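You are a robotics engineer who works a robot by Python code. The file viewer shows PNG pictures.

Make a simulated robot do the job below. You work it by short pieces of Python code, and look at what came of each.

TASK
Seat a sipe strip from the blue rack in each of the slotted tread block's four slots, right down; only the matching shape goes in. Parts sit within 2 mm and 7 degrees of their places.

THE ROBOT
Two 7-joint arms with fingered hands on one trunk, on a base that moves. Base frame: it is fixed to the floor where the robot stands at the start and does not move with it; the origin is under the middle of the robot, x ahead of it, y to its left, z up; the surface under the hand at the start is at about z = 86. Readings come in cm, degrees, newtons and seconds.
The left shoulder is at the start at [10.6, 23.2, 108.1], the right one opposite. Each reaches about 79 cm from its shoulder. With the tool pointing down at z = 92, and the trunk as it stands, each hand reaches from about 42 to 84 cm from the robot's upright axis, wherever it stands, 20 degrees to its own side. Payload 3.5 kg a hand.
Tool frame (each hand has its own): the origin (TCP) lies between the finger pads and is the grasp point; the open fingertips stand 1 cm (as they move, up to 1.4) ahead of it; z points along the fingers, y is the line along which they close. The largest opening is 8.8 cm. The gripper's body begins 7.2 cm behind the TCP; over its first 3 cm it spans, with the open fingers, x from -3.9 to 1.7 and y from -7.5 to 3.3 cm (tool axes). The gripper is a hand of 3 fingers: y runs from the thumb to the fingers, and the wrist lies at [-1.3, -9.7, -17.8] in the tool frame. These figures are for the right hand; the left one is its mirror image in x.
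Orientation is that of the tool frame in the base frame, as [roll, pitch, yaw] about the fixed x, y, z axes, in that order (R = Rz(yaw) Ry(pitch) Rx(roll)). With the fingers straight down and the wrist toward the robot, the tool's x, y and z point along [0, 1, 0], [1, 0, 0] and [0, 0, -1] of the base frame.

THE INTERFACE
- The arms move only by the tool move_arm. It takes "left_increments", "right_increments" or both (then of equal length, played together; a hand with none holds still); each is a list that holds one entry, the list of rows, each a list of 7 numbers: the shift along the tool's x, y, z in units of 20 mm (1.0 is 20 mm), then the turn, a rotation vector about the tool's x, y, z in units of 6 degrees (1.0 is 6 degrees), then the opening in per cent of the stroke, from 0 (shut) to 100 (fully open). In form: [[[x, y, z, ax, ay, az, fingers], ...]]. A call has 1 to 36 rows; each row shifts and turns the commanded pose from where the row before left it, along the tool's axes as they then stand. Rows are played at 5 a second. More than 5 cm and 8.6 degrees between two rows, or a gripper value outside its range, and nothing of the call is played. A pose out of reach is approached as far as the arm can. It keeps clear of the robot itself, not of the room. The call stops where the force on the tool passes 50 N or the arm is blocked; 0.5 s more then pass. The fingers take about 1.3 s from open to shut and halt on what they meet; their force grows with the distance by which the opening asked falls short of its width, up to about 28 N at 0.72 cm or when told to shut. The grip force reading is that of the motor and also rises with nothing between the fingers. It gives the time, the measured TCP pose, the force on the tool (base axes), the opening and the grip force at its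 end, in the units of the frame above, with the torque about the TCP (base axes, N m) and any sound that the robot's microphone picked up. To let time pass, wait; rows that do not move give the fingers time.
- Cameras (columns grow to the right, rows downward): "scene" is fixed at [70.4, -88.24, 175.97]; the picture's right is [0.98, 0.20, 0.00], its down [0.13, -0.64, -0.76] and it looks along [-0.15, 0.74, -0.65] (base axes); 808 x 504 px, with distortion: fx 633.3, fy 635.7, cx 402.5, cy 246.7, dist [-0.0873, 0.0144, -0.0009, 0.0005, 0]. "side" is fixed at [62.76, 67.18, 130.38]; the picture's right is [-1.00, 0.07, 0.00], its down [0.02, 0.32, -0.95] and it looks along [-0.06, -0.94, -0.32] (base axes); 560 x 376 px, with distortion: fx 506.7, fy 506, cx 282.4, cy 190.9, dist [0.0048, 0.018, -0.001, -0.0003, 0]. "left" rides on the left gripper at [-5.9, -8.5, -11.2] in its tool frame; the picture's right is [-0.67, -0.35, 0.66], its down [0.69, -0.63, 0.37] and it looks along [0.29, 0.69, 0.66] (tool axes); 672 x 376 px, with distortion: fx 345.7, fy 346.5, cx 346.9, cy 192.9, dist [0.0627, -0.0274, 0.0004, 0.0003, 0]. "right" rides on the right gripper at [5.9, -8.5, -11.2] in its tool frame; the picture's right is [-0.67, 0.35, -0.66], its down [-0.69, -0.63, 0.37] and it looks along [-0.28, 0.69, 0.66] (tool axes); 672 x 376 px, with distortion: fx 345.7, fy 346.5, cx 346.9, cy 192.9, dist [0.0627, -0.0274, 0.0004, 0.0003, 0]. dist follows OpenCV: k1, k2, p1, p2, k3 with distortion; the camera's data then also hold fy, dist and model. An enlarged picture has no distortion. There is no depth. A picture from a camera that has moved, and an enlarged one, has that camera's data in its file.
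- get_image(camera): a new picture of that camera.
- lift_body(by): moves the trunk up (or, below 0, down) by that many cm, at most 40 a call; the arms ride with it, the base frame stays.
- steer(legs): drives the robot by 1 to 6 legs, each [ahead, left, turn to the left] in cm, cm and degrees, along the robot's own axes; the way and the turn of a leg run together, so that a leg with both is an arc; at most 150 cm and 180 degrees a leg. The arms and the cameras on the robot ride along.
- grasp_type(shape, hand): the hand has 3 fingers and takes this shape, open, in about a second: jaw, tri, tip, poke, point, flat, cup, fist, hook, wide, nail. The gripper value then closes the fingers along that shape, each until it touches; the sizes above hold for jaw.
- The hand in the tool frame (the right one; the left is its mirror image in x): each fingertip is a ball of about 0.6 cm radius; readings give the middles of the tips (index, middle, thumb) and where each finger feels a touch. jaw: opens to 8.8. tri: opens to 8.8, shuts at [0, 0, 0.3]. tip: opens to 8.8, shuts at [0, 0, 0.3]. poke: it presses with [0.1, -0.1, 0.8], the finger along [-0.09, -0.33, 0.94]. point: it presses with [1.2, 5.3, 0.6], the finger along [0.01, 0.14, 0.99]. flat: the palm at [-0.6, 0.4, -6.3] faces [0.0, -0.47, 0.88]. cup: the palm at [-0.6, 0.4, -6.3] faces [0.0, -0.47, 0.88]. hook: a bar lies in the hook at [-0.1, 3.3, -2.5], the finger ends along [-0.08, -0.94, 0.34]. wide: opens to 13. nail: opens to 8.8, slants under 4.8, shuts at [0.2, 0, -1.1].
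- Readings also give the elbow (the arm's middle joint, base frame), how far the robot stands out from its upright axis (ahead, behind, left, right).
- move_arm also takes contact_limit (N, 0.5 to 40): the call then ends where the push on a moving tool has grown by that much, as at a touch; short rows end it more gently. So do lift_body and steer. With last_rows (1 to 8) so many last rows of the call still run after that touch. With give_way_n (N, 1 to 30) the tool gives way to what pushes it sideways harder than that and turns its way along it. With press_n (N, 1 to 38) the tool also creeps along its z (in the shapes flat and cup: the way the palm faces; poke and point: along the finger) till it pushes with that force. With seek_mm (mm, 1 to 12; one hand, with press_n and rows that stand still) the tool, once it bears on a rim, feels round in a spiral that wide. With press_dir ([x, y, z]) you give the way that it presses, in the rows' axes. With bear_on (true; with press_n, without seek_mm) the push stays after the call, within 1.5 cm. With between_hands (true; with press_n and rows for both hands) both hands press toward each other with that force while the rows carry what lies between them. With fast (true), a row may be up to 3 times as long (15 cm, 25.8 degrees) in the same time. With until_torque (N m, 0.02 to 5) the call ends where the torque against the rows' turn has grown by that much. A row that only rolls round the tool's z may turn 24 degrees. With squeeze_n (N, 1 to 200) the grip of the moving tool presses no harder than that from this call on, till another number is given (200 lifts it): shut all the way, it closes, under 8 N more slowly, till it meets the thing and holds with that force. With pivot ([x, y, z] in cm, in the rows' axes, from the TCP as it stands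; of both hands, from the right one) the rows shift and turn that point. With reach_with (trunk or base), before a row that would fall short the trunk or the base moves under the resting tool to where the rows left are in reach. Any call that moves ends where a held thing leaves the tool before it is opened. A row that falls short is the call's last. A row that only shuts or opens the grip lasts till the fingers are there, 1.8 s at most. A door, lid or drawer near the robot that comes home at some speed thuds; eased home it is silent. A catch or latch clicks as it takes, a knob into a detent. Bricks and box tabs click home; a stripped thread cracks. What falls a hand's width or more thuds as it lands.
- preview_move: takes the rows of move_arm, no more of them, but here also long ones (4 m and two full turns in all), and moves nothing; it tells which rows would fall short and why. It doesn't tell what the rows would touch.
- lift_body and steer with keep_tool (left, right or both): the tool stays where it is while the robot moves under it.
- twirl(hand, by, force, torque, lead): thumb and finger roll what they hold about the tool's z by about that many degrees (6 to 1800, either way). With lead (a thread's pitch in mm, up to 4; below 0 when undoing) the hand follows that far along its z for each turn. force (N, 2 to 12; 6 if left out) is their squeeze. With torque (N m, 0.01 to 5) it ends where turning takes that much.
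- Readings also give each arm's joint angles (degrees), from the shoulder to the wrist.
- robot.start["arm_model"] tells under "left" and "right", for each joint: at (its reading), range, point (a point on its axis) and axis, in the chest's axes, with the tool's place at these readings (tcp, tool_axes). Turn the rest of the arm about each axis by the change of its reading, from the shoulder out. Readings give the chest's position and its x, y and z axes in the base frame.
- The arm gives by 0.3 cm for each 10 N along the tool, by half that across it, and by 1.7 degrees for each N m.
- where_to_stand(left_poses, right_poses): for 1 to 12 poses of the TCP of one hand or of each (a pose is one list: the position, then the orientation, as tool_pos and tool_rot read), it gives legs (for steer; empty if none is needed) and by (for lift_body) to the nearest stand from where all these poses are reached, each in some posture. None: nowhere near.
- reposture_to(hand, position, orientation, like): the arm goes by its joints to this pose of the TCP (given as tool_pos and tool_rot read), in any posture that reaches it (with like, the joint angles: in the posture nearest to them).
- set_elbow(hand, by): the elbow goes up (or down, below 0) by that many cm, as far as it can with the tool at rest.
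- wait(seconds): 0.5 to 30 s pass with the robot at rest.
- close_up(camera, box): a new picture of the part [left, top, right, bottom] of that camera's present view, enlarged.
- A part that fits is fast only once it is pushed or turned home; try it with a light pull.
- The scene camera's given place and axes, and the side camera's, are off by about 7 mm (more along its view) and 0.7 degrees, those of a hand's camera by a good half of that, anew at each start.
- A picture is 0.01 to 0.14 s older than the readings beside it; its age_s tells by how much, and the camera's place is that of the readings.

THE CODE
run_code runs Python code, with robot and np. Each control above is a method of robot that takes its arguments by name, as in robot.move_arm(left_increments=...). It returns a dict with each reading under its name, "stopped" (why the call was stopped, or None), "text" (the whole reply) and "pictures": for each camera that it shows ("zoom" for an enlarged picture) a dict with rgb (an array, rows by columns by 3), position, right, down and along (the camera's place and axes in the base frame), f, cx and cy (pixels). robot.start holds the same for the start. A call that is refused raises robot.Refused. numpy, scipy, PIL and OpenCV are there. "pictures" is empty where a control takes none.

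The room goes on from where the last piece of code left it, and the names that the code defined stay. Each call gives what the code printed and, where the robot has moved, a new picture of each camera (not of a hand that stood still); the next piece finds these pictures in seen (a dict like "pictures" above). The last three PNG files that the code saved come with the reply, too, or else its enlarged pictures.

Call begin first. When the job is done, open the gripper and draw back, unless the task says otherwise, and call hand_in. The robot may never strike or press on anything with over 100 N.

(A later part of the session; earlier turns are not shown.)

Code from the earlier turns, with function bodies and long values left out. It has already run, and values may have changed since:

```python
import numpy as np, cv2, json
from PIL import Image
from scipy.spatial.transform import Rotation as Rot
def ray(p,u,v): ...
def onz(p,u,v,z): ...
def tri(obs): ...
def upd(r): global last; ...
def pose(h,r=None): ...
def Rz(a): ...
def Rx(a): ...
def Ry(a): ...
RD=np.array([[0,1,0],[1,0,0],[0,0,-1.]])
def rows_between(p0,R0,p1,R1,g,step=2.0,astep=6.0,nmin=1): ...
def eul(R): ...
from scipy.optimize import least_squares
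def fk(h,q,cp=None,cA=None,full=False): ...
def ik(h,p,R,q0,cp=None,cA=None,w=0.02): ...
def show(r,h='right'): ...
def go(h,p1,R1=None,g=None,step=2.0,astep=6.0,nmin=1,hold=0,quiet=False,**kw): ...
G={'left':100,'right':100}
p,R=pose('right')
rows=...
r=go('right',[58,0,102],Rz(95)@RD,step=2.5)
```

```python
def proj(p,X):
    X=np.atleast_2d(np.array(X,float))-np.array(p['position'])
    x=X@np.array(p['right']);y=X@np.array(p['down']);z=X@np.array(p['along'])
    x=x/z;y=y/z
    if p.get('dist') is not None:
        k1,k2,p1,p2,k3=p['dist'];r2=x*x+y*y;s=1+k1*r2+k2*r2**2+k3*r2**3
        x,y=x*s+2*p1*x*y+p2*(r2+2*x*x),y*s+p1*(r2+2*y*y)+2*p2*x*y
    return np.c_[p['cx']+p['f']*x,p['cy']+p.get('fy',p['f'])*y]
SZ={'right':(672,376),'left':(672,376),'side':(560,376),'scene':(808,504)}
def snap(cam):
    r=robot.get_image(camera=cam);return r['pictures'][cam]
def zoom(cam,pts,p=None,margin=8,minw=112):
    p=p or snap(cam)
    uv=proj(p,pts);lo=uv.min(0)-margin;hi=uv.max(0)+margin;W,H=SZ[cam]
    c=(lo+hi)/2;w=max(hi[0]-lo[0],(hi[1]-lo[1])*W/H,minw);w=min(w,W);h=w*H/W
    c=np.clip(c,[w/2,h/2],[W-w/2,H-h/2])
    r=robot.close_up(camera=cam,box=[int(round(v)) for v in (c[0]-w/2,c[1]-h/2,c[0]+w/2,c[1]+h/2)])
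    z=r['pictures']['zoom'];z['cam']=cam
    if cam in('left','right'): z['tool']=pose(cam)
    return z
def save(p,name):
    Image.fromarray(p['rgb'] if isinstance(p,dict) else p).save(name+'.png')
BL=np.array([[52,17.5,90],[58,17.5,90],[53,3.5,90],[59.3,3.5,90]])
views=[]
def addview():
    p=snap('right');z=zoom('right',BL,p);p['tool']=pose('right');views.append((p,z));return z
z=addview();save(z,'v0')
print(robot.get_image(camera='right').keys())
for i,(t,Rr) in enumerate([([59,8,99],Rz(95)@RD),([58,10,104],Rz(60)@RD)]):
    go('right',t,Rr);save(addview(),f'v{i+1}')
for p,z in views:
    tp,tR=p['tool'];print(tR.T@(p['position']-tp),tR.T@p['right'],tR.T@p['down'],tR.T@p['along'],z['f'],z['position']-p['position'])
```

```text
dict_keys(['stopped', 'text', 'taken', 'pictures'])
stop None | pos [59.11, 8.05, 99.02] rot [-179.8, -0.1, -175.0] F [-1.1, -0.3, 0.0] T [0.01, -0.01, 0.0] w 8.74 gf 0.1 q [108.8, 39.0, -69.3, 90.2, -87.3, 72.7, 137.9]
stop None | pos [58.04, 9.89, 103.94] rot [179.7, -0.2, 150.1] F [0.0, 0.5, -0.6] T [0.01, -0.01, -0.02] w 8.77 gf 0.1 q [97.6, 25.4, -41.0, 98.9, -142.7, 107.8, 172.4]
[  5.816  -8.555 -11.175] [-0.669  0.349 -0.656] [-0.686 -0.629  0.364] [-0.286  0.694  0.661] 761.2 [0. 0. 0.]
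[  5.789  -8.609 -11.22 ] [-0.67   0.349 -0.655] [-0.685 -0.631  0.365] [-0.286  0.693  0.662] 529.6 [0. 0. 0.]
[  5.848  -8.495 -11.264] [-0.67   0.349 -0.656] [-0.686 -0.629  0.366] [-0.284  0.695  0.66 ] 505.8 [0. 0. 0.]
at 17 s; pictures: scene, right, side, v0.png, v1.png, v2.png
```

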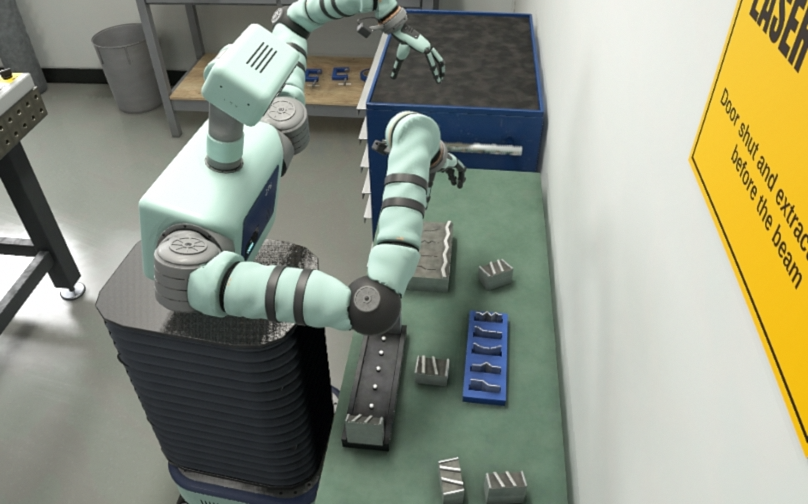

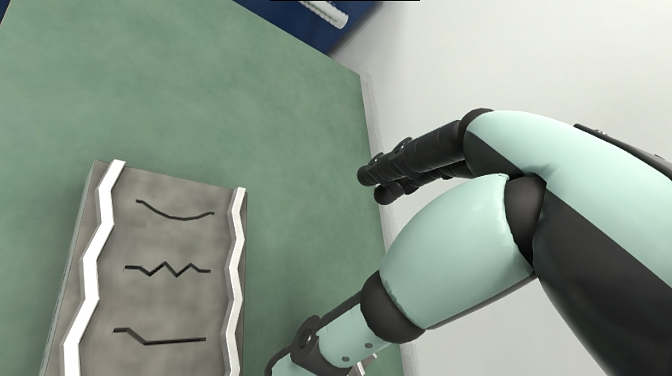

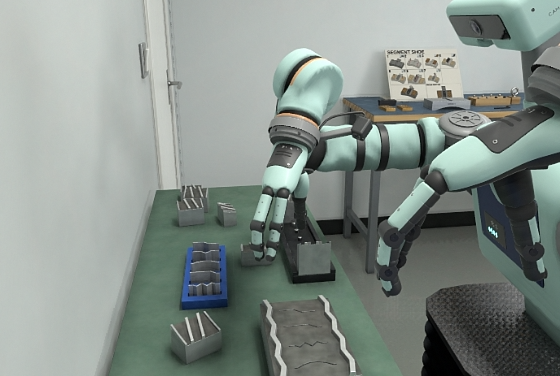

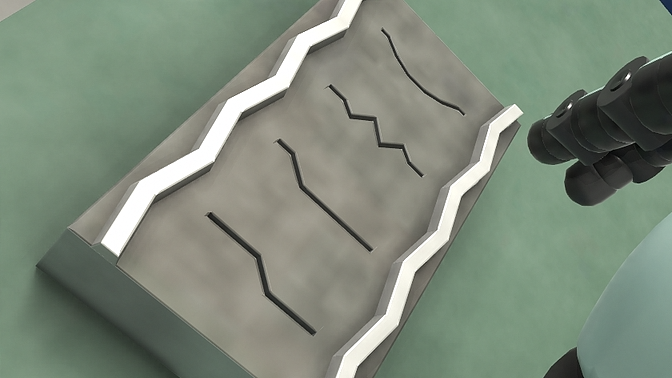

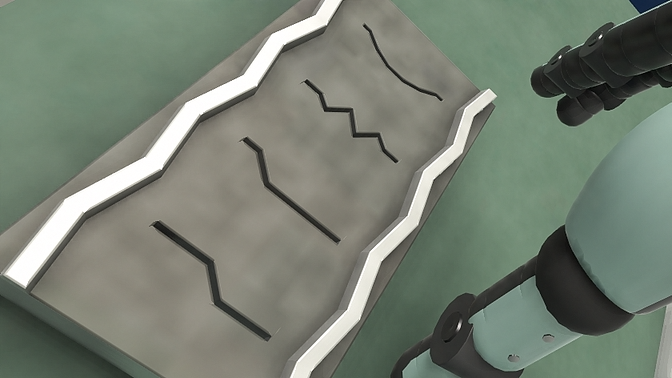

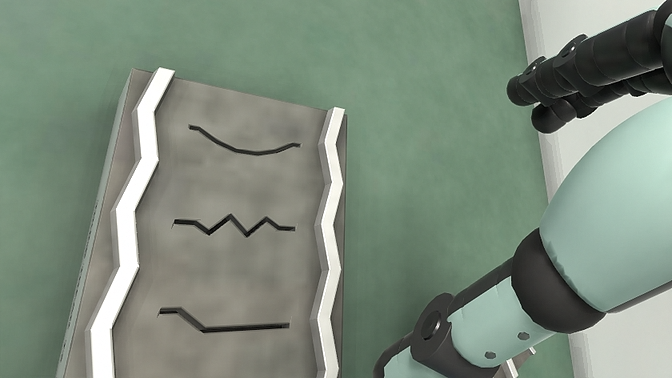

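```python
SL0={'bow':[55.1,16.3],'zig':[55.5,12.2],'dog':[55.85,8.2],'step':[56.2,4.3]}
def slotpts(n,z=90): 
    c=SL0[n];return np.array([[c[0]+a,c[1]+b,z] for a in(-2.8,2.8) for b in(-.7,.7)])
def addview2():
    p=snap('right');p['tool']=pose('right');zs={}
    for n in SL0:
        uv=proj(p,slotpts(n))
        if (uv>0).all() and (uv<[672,376]).all(): zs[n]=zoom('right',slotpts(n),p,margin=3)
    views2.append((p,zs));return p,zs
views2=[]
for t,Rr in [([59,6,103],Rz(75)@RD),([59,7,98],Rz(95)@RD),([60,3,103],Rz(125)@RD),([57,6,104],Rz(110)@Ry(0)@RD@Rx(18)),([60,4,102],Rz(100)@RD@Ry(15))]:
    p0,R0=pose('right')
    txt=robot.preview_move(right_increments=[rows_between(p0,R0,np.array(t,float),Rr,100)])['text'];print(txt.split('\n')[0])
    if not txt.startswith('every'): continue
    go('right',t,Rr,hold=1);p,zs=addview2();print(list(zs))
mos=np.vstack([np.hstack([cv2.resize(views2[i+j][0]['rgb'],(672,376)) if i+j<len(views2) else np.zeros((376,672,3),np.uint8) for j in range(2)]) for i in (0,2,4)])
save(mos,'m0')
zs=views2[1][1]
save(np.vstack([np.hstack([cv2.resize(zs[n]['rgb'],(672,376)) for n in pr]) for pr in (('bow','zig'),('dog','step'))]),'m1')
```

```text
every row is in reach
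stop None | pos [58.97, 5.91, 103.24] rot [-179.9, 0.1, 165.1] F [0.2, 0.9, -0.5] T [0.0, -0.01, -0.02] w 8.77 gf 0.0 q [93.0, 30.6, -37.7, 98.5, -131.4, 105.4, 153.7]
['bow', 'zig', 'dog', 'step']
every row is in reach
stop None | pos [58.99, 7.2, 97.79] rot [180.0, -0.2, -175.1] F [1.9, 0.5, -0.5] T [0.01, 0.04, -0.02] w 8.77 gf 0.0 q [88.7, 27.3, -40.8, 91.7, -122.3, 101.2, 131.3]
['bow', 'zig', 'dog', 'step']
every row is in reach
stop None | pos [60.0, 2.93, 103.02] rot [-179.7, 0.6, -145.1] F [-0.3, 0.9, 0.3] T [0.0, -0.01, 0.01] w 8.77 gf 0.0 q [100.2, 31.4, -45.7, 75.7, -104.9, 116.9, 88.0]
['bow', 'zig', 'dog', 'step']
every row is in reach
stop None | pos [57.05, 5.84, 103.98] rot [-162.1, -0.6, -160.1] F [1.0, -1.1, 0.6] T [0.0, 0.02, 0.0] w 8.77 gf 0.1 q [109.5, 27.2, -52.6, 81.1, -115.5, 118.3, 112.1]
['bow', 'zig', 'dog', 'step']
every row is in reach
stop None | pos [59.91, 4.09, 102.03] rot [-179.9, -14.6, -170.1] F [-0.8, -0.4, 0.2] T [0.0, 0.02, 0.0] w 8.77 gf 0.1 q [96.0, 28.3, -41.2, 74.5, -109.8, 114.7, 116.7]
['bow', 'zig', 'dog', 'step']
at 25 s; pictures: scene, right, side, m0.png, m1.png
```

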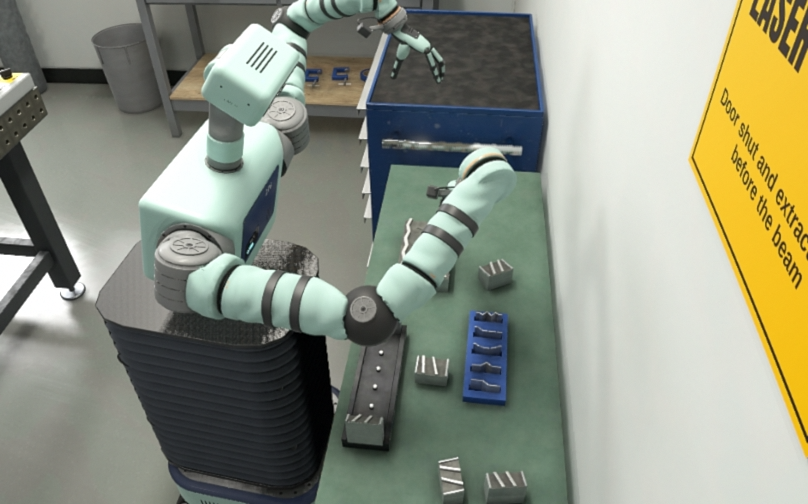

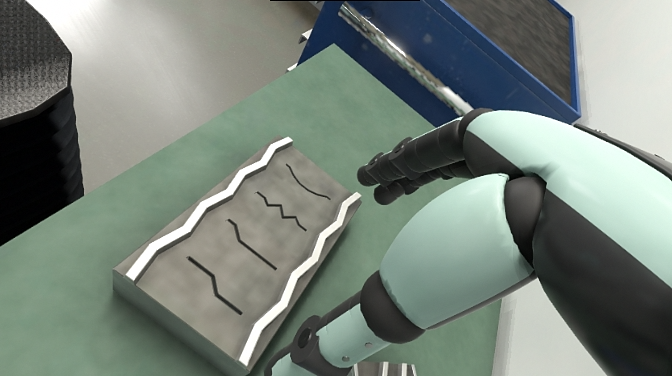

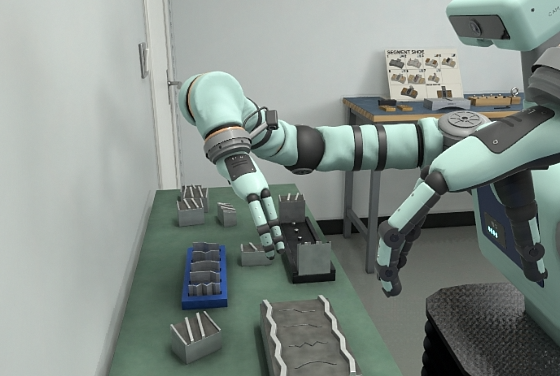

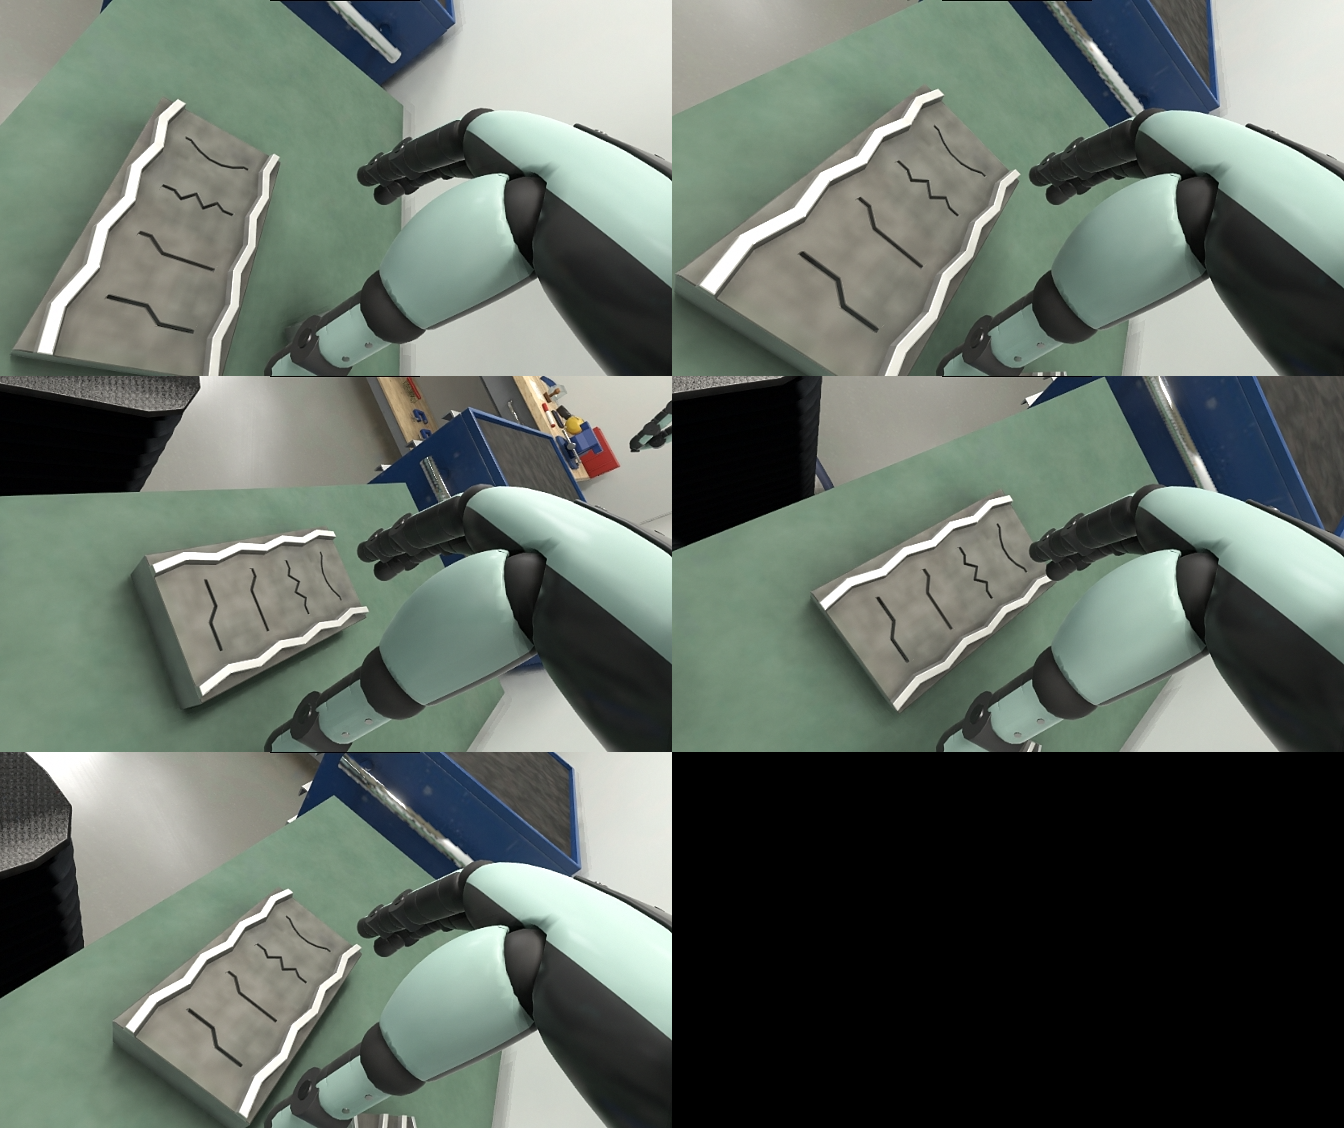

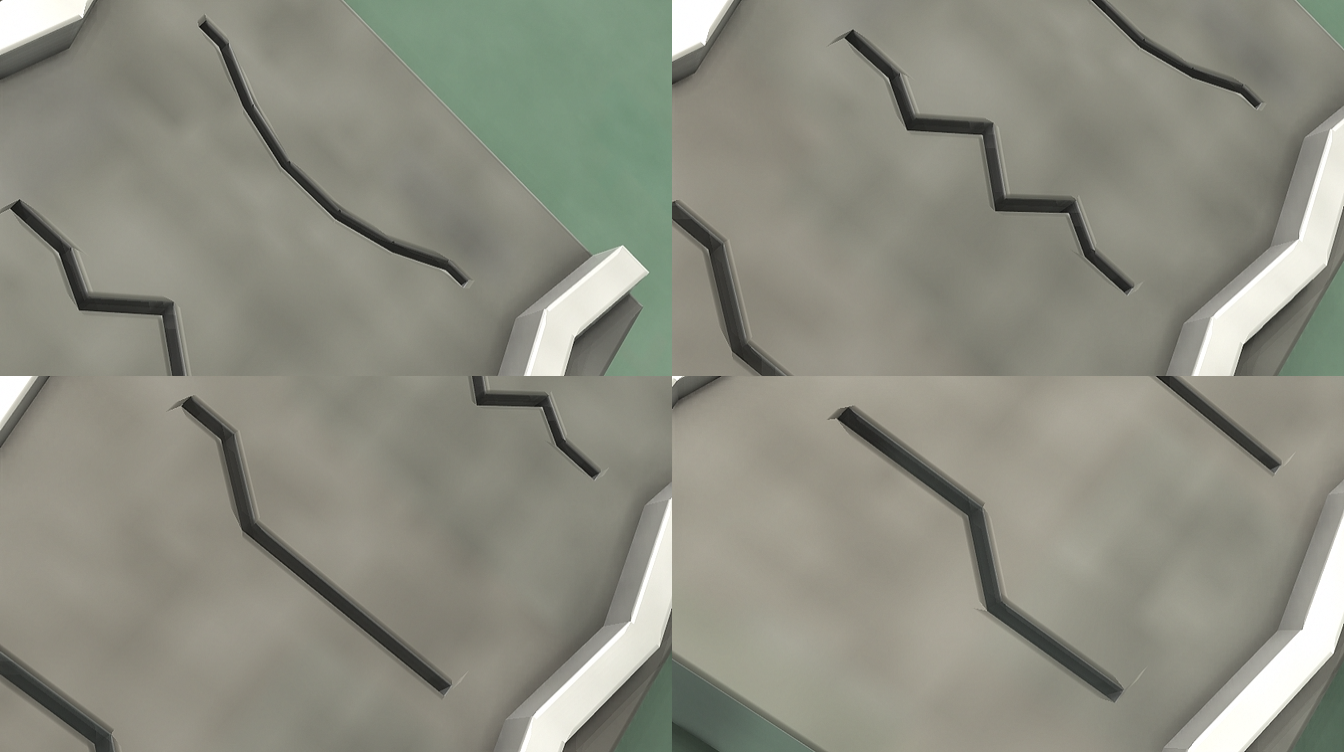

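```python
def rectify(p,O,ex,ey,xr,yr,res=0.01):
    xs=np.arange(xr[0],xr[1],res);ys=np.arange(yr[1],yr[0],-res)
    XX,YY=np.meshgrid(xs,ys)
    P=np.array(O)+XX.reshape(-1,1)*np.array(ex)+YY.reshape(-1,1)*np.array(ey)
    uv=proj(p,P).astype(np.float32)
    return cv2.remap(p['rgb'],uv[:,0].reshape(XX.shape),uv[:,1].reshape(XX.shape),cv2.INTER_LINEAR)
ex=Rz(5)[:,0];ey=Rz(5)[:,1]
rowsI=[]
for vi in (0,1,2):
    rowsI.append(np.vstack([rectify(views2[vi][1][n],[*SL0[n],90],ex,ey,(-3.2,3.2),(-1.2,1.2),0.0125) for n in SL0]))
save(np.hstack(rowsI),'m0')
```

```text
at 25 s; pictures: m0.png
```

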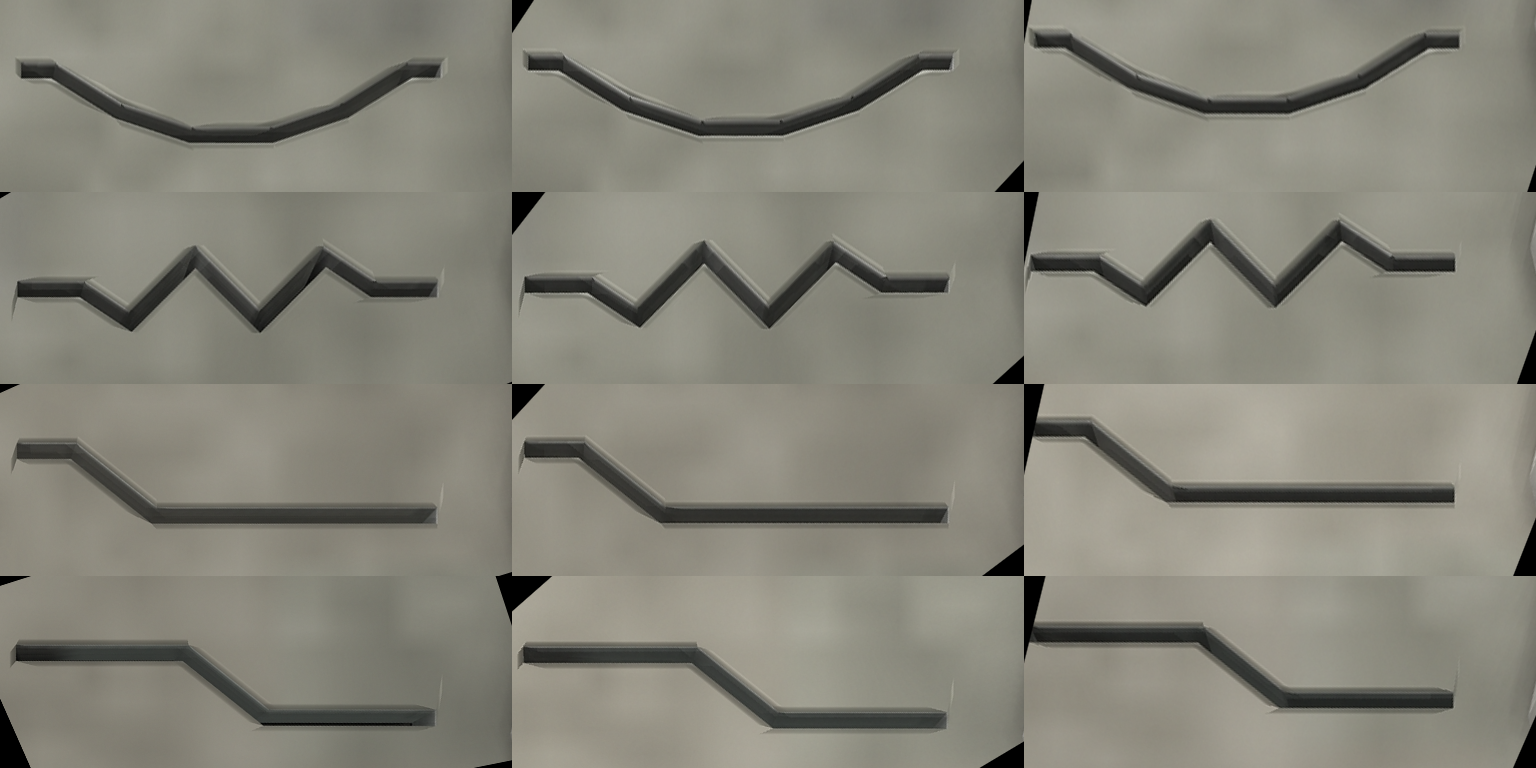

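```python
from scipy.ndimage import map_coordinates,gaussian_filter,gaussian_filter1d
PROF={'zig':[(-2.6,0),(-1.8,0),(-1.2,-.4),(-.4,.4),(.4,-.4),(1.2,.4),(1.8,0),(2.6,0)],
'dog':[(-2.6,.4),(-1.9,.4),(-.9,-.4),(2.6,-.4)],
'step':[(-2.6,.4),(-.5,.4),(.5,-.4),(2.6,-.4)],
'bow':[(-2.6,.4),(-2.2,.4),(-1.38,-.1),(-.5,-.4),(.5,-.4),(1.38,-.1),(2.2,.4),(2.6,.4)]}
PROF={k:np.array(v,float) for k,v in PROF.items()}
SY={'bow':6,'zig':2,'dog':-2,'step':-6}
def samples(n,ds=0.1,edge=0.15):
    V=PROF[n];P=[];N=[]
    for a,b in zip(V[:-1],V[1:]):
        L=np.linalg.norm(b-a);t=(b-a)/L
        for s in np.linspace(edge,L-edge,max(1,int((L-2*edge)/ds)+1)):
            P.append(a+t*s);N.append([-t[1],t[0]])
    return np.array(P),np.array(N)
def gray(p):
    if 'g' not in p: p['g']=gaussian_filter(p['rgb'].astype(float).mean(2),0.7)
    return p['g']
def band(p,X,Nn,rng_=0.3,res=0.005,wmin=0.12,wmax=0.24):
    # centre of dark band along 3D direction Nn ; returns offsets,width,strength
    s=np.arange(-rng_,rng_+1e-9,res);out=[]
    g=gray(p)
    for x,nn in zip(X,Nn):
        uv=proj(p,x+s[:,None]*nn)
        if uv.min()<1 or (uv[:,0]>g.shape[1]-2).any() or (uv[:,1]>g.shape[0]-2).any(): out.append((np.nan,0,0));continue
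        v=np.log(map_coordinates(g,[uv[:,1],uv[:,0]],order=1)+10)
        d=gaussian_filter1d(v,2,order=1)
        M=np.minimum(-d[:,None],d[None,:])+0.3*(d[None,:]-d[:,None]);W=s[None,:]-s[:,None]
        M[(W<wmin)|(W>wmax)]=-9
        i,j=np.unravel_index(M.argmax(),M.shape)
        out.append(((s[i]+s[j])/2,s[j]-s[i],M[i,j]))
    return np.array(out)
def corrcam(p,he,dp=None):
    # he: 3 translation, 3 rotation (deg) in camera axes
    C=np.c_[p['right'],p['down'],p['along']];u,_,vt=np.linalg.svd(C);C=u@vt
    pos=p['position']+C@he[:3];C=C@Rot.from_rotvec(np.radians(he[3:6])).as_matrix()
    if dp is not None:
        pos=pos+dp[:3];C=Rot.from_rotvec(np.radians(dp[3:6])).as_matrix()@C
    q=dict(p);q.update(position=pos,right=C[:,0],down=C[:,1],along=C[:,2]);return q
def rays(p,uv):
    uv=np.asarray(uv,float)
    if p.get('dist') is not None:
        K=np.array([[p['f'],0,p['cx']],[0,p.get('fy',p['f']),p['cy']],[0,0,1]])
        xy=cv2.undistortPoints(uv.reshape(-1,1,2),K,np.array(p['dist'],float)).reshape(-1,2)
    else: xy=(uv-[p['cx'],p['cy']])/p['f']
    return xy[:,:1]*p['right']+xy[:,1:]*p['down']+p['along']
def darkpix(z,n):
    # coarse place of the slot in this picture by template search
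    im=rectify(z,[*SL0[n],90],ex,ey,(-3.6,3.6),(-1.4,1.4),0.02).astype(np.float32).mean(2)
    im[im<3]=np.median(im)
    T=np.full((60,280),140,np.uint8);cv2.polylines(T,[np.round((PROF[n]*[1,-1]/0.02+[140,30])*16).astype(np.int32)],False,50,9,cv2.LINE_AA,4)
    m=cv2.matchTemplate(im,T.astype(np.float32),cv2.TM_CCOEFF_NORMED);j,i=np.unravel_index(m.argmax(),m.shape)
    return np.array([*SL0[n],90])+ex*((i+140)*0.02-3.6)+ey*(1.4-(j+30)*0.02),m.max()
allv=[{n:z for n in SL0} for p,z in views[:2]]+[{n:views[2][1] for n in('bow','zig','dog')}]+[zs for p,zs in views2]
OBS=[]
for vi,zs in enumerate(allv):
    for n,z in zs.items():
        c,sc=darkpix(z,n);P,N=samples(n)
        X=c+P[:,:1]*ex+P[:,1:]*ey;Nn=N[:,:1]*ex+N[:,1:]*ey
        b=band(z,X,Nn,0.22);ok=np.isfinite(b[:,0])
        OBS.append((vi,n,z,P[ok],N[ok],proj(z,X[ok]+Nn[ok]*b[ok,:1])))
        print(vi,n,c,round(sc,2),np.median(b[ok,1]).round(3),np.std(b[ok,0]).round(3))
nv=len(allv)
def res(x,sp=0.04,sr=0.08):
    he=x[:6];B=x[6:9];Rb=Rz(x[9]);pitch=x[10];sc=x[11];dps=x[12:].reshape(nv,6);out=[]
    for vi,n,z,P,N,uv in OBS:
        q=corrcam(z,he,dps[vi]);d=rays(q,uv);X=q['position']+d*((B[2]-q['position'][2])/d[:,2:])
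        L=((X-B)@Rb)[:,:2]-[0,SY[n]*pitch]
        out.append(((L-P*sc)*N).sum(1)/0.02)
    return np.r_[np.concatenate(out),(dps/[sp,sp,sp,sr,sr,sr]).ravel(),he/[.4,.4,.4,.5,.5,.5]]
x0=np.r_[np.zeros(6),55.5,10.2,90,5,1,1,np.zeros(nv*6)]
s=least_squares(res,x0,loss='soft_l1');x=s.x
print('he',x[:6],'block',x[6:12]);print(x[12:].reshape(nv,6));print(np.std(s.fun[:-nv*6-6])*0.02)
print(np.sqrt(np.diag(np.linalg.inv(s.jac.T@s.jac)))[:12])
```

```text
0 bow [54.756 16.33  90.   ] 0.86 0.12 0.015
0 zig [55.133 12.268 90.   ] 0.9 0.135 0.015
0 dog [55.468  8.207 90.   ] 0.93 0.155 0.006
0 step [55.83   4.167 90.   ] 0.93 0.165 0.007
1 bow [54.859 16.299 90.   ] 0.92 0.145 0.012
1 zig [55.196 12.234 90.   ] 0.93 0.17 0.011
1 dog [55.531  8.172 90.   ] 0.94 0.18 0.008
1 step [55.893  4.133 90.   ] 0.94 0.19 0.01
2 bow [54.881 16.281 90.   ] 0.95 0.17 0.012
2 zig [55.236 12.237 90.   ] 0.94 0.165 0.01
2 dog [55.571  8.176 90.   ] 0.93 0.185 0.011
3 bow [54.788 16.192 90.   ] 0.91 0.165 0.004
3 zig [55.123 12.147 90.   ] 0.91 0.175 0.014
3 dog [55.435  8.124 90.   ] 0.91 0.18 0.009
3 step [55.796  4.104 90.   ] 0.89 0.18 0.01
4 bow [54.74  16.289 90.   ] 0.86 0.15 0.008
4 zig [55.078 12.203 90.   ] 0.9 0.17 0.015
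4 dog [55.393  8.14  90.   ] 0.92 0.175 0.012
4 step [55.779  4.062 90.   ] 0.92 0.185 0.01
5 bow [54.637 16.541 90.   ] 0.89 0.145 0.013
5 zig [54.976 12.455 90.   ] 0.9 0.17 0.018
5 dog [55.311  8.394 90.   ] 0.9 0.16 0.012
5 step [55.697  4.316 90.   ] 0.92 0.17 0.009
6 bow [54.642 16.26  90.   ] 0.92 0.17 0.008
6 zig [54.997 12.216 90.   ] 0.93 0.175 0.008
6 dog [55.328  8.195 90.   ] 0.92 0.18 0.007
6 step [55.689  4.175 90.   ] 0.92 0.19 0.005
7 bow [54.839 16.297 90.   ] 0.9 0.15 0.008
7 zig [55.174 12.252 90.   ] 0.92 0.175 0.01
7 dog [55.508  8.21  90.   ] 0.92 0.17 0.011
7 step [55.87   4.171 90.   ] 0.92 0.18 0.008
he [-0.189  0.163  0.22  -0.075 -0.132  0.007] block [55.311 10.004 89.885  4.931  1.004  1.005]
[[-0.002  0.057 -0.01   0.022  0.071 -0.067]
 [-0.068 -0.008 -0.003  0.012  0.022  0.049]
 [ 0.    -0.044 -0.026 -0.093  0.007  0.027]
 [ 0.011 -0.009  0.089  0.045 -0.014 -0.026]
 [ 0.019  0.068 -0.039  0.03  -0.013 -0.01 ]
 [-0.002 -0.059 -0.043 -0.127 -0.024  0.028]
 [ 0.031  0.02   0.041  0.035 -0.048 -0.036]
 [-0.015 -0.006  0.037  0.009 -0.008  0.042]]
0.005202739700367946
[0.104 0.134 0.176 0.185 0.127 0.206 0.095 0.082 0.173 0.288 0.007 0.007]
at 25 s; pictures: none, as the robot has not moved
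```

```python
HE={'right':x[:6].copy(),'left':np.zeros(6)}
BLK=dict(c=x[6:9].copy(),yaw=x[9],pitch=x[10],sc=x[11])
def cc(p,cam='right'): return corrcam(p,HE[cam])
go('right',[66,-8,101],Rz(93.3)@RD)
r=go('right',[72,-15,97],Rz(93.3)@RD,hold=1)
RK0={'zig':[70.2,-5.45],'dog':[70.5,-9.4],'bow':[70.7,-13.4],'vee':[70.9,-17.4],'step':[71.15,-21.4]}
def rackpts(n): 
    c=RK0[n];return np.array([[c[0]+a,c[1]+b,z] for a in(-2.9,2.9) for b in(-.7,.7) for z in(87.5,89.9)])
rviews=[]
def addrack():
    p=snap('right');p['tool']=pose('right');zs={}
    for n in RK0:
        uv=proj(p,rackpts(n))
        if (uv>0).all() and (uv<[672,376]).all(): zs[n]=zoom('right',rackpts(n),p,margin=3)
    rviews.append((p,zs));return p,zs
p,zs=addrack();print(list(zs))
def mosaic(ims,nc=2,size=(672,376)):
    ims=[cv2.resize(i['rgb'] if isinstance(i,dict) else i,size) for i in ims]
    while len(ims)%nc: ims.append(np.zeros_like(ims[0]))
    return np.vstack([np.hstack(ims[i:i+nc]) for i in range(0,len(ims),nc)])
save(mosaic([p]+list(zs.values())),'m0')
r=go('right',[72,-15,97],Rz(93.3)@RD,g=22,hold=6);print(r['text'])
```

```text
stop None | pos [66.0, -7.99, 101.12] rot [-180.0, -0.3, -176.4] F [-0.6, 0.5, -0.6] T [0.0, -0.01, 0.01] w 8.77 gf 0.1 q [88.1, 46.2, -37.5, 83.4, -111.2, 109.3, 108.5]
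stop None | pos [72.04, -15.12, 96.76] rot [179.9, -0.1, -176.5] F [1.2, 0.3, 0.2] T [0.0, 0.01, 0.01] w 8.77 gf 0.0 q [87.4, 48.5, -42.1, 66.1, -109.0, 110.1, 88.2]
['zig', 'dog', 'bow', 'vee']
stop None | pos [71.97, -14.99, 97.11] rot [179.9, 0.4, -176.9] F [0.8, 0.3, -0.4] T [0.03, -0.02, -0.02] w 1.87 gf 0.2 q [87.4, 48.7, -41.7, 66.9, -109.1, 109.6, 89.3]
clock: 30.1
left_tool_pos: [48.38, 38.0, 113.74]
left_tool_rot: [-179.9, 0.0, 90.1]
left_wrist_force: [-0.1, -0.1, 0.0]
left_mean force: [0.0, -0.01, -0.1]
left_ft_torque: [0.02, -0.01, 0.01]
left_grip_width: 8.77
left_grasp_force: 0.0
left_shape: jaw
left_fingertips: [[-0.57, 4.92, 0.12], [0.93, 5.01, 0.28], [0.01, -4.96, 0.13]]
left_joint angles: [97.4, 128.0, -45.1, 122.6, 143.2, -97.0, 58.7]
left_elbow: [15.07, 50.79, 119.0]
right_tool_pos: [71.97, -14.99, 97.11]
right_tool_rot: [179.9, 0.4, -176.9]
right_wrist_force: [0.8, 0.3, -0.4]
right_mean force: [-0.21, -0.07, -0.07]
right_ft_torque: [0.03, -0.02, -0.02]
right_grip_width: 1.87
right_grasp_force: 0.2
right_shape: jaw
right_fingertips: [[0.49, 1.08, 0.23], [-0.91, 1.33, 0.22], [0.16, -1.04, 0.07]]
right_joint angles: [87.4, 48.7, -41.7, 66.9, -109.1, 109.6, 89.3]
right_elbow: [48.72, -36.66, 105.94]
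right joints allow a turn about the tool's z of: [70.0, -40.0]
trunk travel left (down, up): [-15.1, 30.4]
robot x, y, heading: [11.27, -0.24, -0.0]
stands out: [67.4, 23.7, 58.4, 44.2]
chest position: [15.75, 0.05, 106.9]
chest axes: [[0.9699, -0.0001, -0.2437], [-0.0001, 1.0, -0.0007], [0.2437, 0.0007, 0.9699]]
at 30 s; pictures: scene, right, side, m0.png
```

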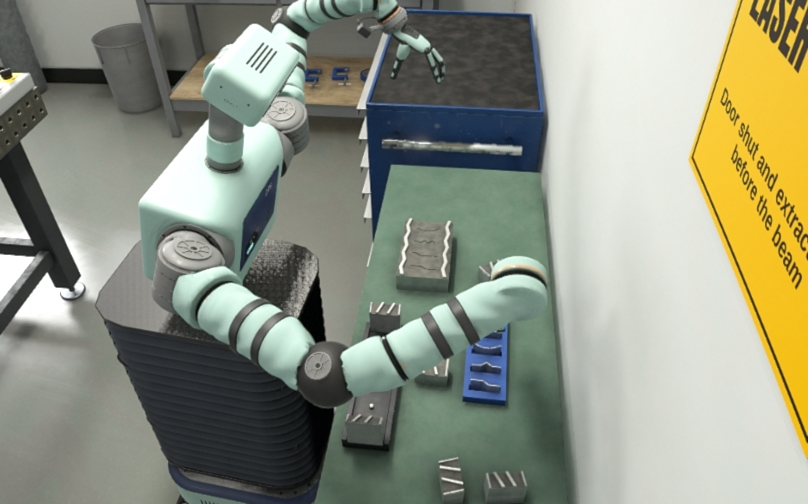

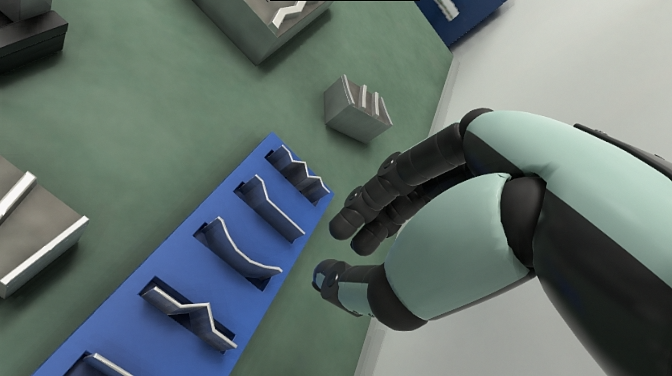

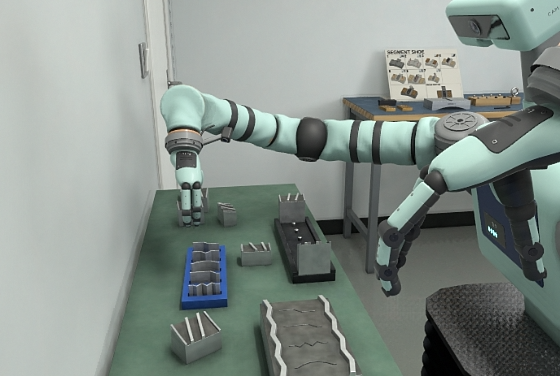

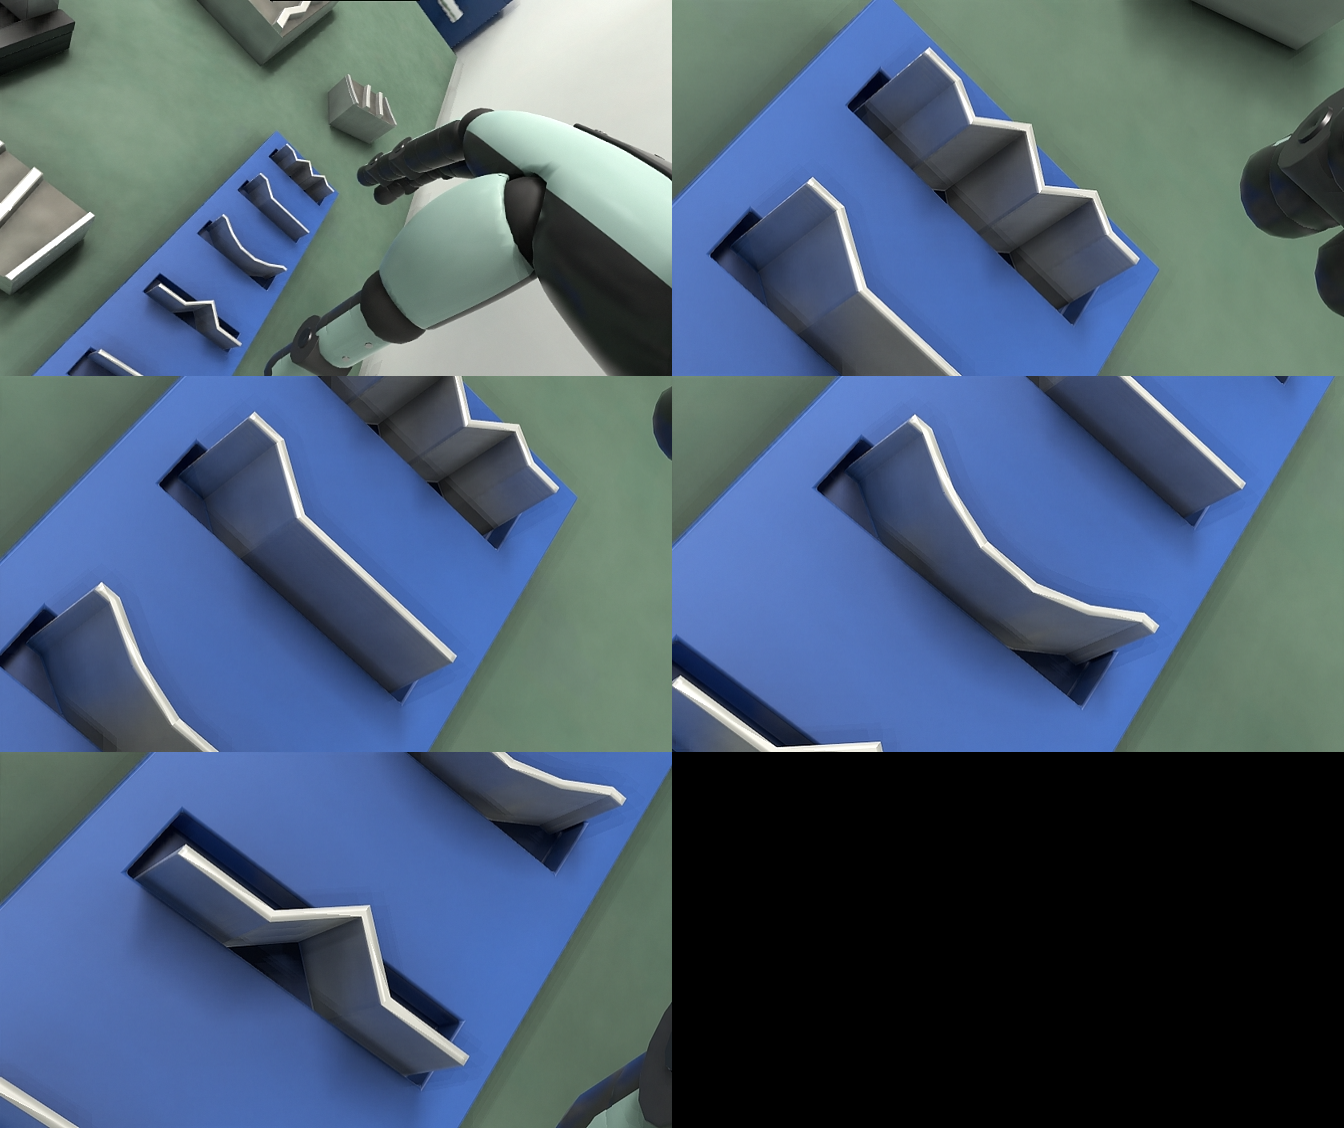

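```python
r=upd(robot.wait(seconds=1));print(r['right_fingertips'],r['right_grip_width'],r['right_tool_pos'],r['right_tool_rot'])
# nominal camera in tool frame
Cs=[];Ps=[]
for p in [v[0] for v in views+views2+rviews]:
    tp,tR=p['tool'];Ps.append(tR.T@(p['position']-tp));Cs.append(tR.T@np.c_[p['right'],p['down'],p['along']])
print(np.mean(Ps,0),np.std(Ps,0));CT=np.mean(Cs,0);u,_,vt=np.linalg.svd(CT);CT=u@vt;PT=np.mean(Ps,0);print(CT)
def intool(p):
    q=dict(p);q.update(position=PT.copy(),right=CT[:,0],down=CT[:,1],along=CT[:,2]);return corrcam(q,HE['right'])
def draw_tips(z,tips):
    q=intool(z);im=z['rgb'].copy()
    for t in tips:
        uv=proj(q,t)[0];rad=0.6*q['f']/((np.array(t)-q['position'])@q['along'])
        cv2.circle(im,tuple(int(round(a)) for a in uv),int(round(rad)),(255,0,0),1,cv2.LINE_AA)
    return im
z=robot.close_up(camera='right',box=[250,195,450,308])['pictures']['zoom']
im=draw_tips(z,r['right_fingertips'])
tp,tR=pose('right')
zs=zoom('side',[tp+[0,0,3],tp-[0,0,2]],minw=94)
save(im,'m0');save(zs,'m1')
```

```text
[[0.5, 1.48, 0.32], [-0.89, 1.49, 0.32], [-0.05, -1.55, 0.19]] 1.9 [71.97, -14.99, 97.11] [179.9, 0.4, -176.9]
[  5.828  -8.555 -11.158] [0.063 0.074 0.113]
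[[-0.669 -0.686 -0.285]
 [ 0.349 -0.629  0.694]
 [-0.656  0.365  0.661]]
at 31 s; pictures: scene, side, m0.png, m1.png
```

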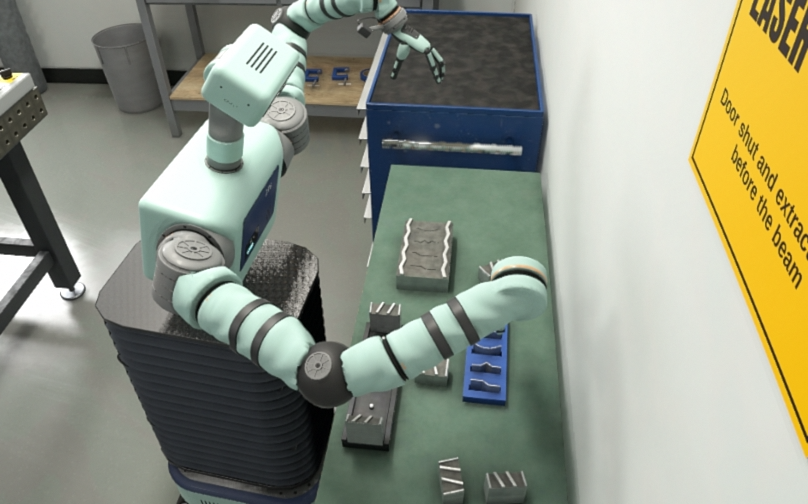

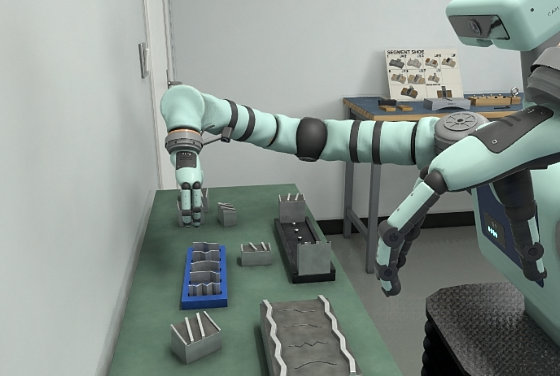

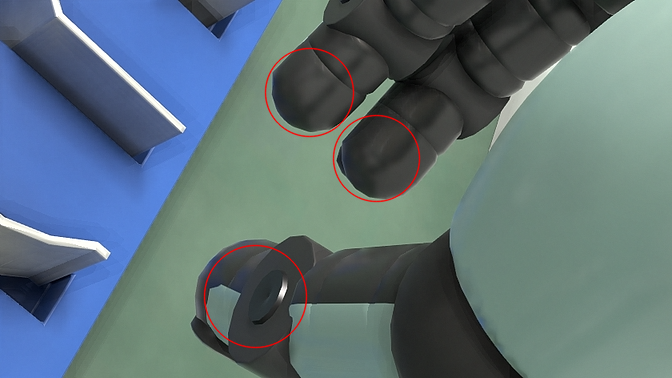

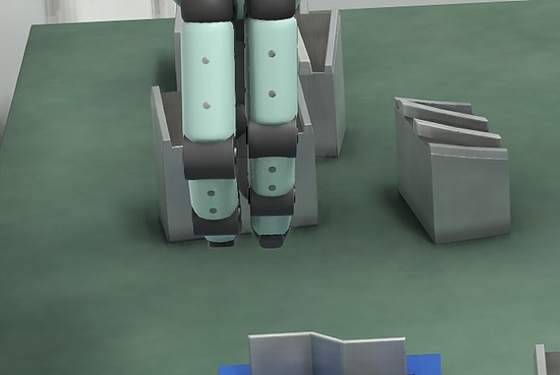

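```python
go('right',[72.5,-21,96],Rz(93.3)@RD,hold=2);addrack()
go('right',[73,-14,99],Rz(70)@RD,hold=2);addrack()
go('right',[72.5,-8,95],Rz(93.3)@RD,hold=2);addrack()
print([list(v[1]) for v in rviews])
ex2=Rz(3.3)[:,0];ey2=Rz(3.3)[:,1]
cols=[]
for p,zs in rviews:
    cols.append(np.vstack([rectify(cc(zs[n]),[*RK0[n],89.6],ex2,ey2,(-3.2,3.2),(-1.4,1.4),0.02) if n in zs else np.zeros((140,320,3),np.uint8) for n in RK0]))
save(np.hstack(cols),'m0')
```

```text
stop None | pos [72.5, -20.93, 95.92] rot [179.9, -0.3, -176.8] F [0.7, -0.3, -0.6] T [0.02, 0.03, -0.01] w 1.9 gf 0.1 q [85.3, 53.1, -41.6, 62.3, -109.0, 114.0, 78.9]
stop None | pos [73.04, -14.08, 99.25] rot [179.9, 0.1, 160.2] F [-0.5, 0.6, -0.1] T [-0.01, 0.04, 0.0] w 1.9 gf 0.1 q [84.9, 49.3, -35.5, 76.1, -118.3, 101.6, 120.0]
stop None | pos [72.52, -7.85, 94.8] rot [-179.8, -0.1, -176.9] F [0.4, -0.4, 1.0] T [0.0, -0.01, -0.02] w 1.9 gf 0.1 q [88.6, 39.2, -42.9, 64.1, -112.3, 104.6, 95.6]
[['zig', 'dog', 'bow', 'vee'], ['zig', 'dog', 'bow', 'vee', 'step'], ['zig', 'dog', 'bow'], ['zig', 'dog']]
at 35 s; pictures: scene, right, side, m0.png
```

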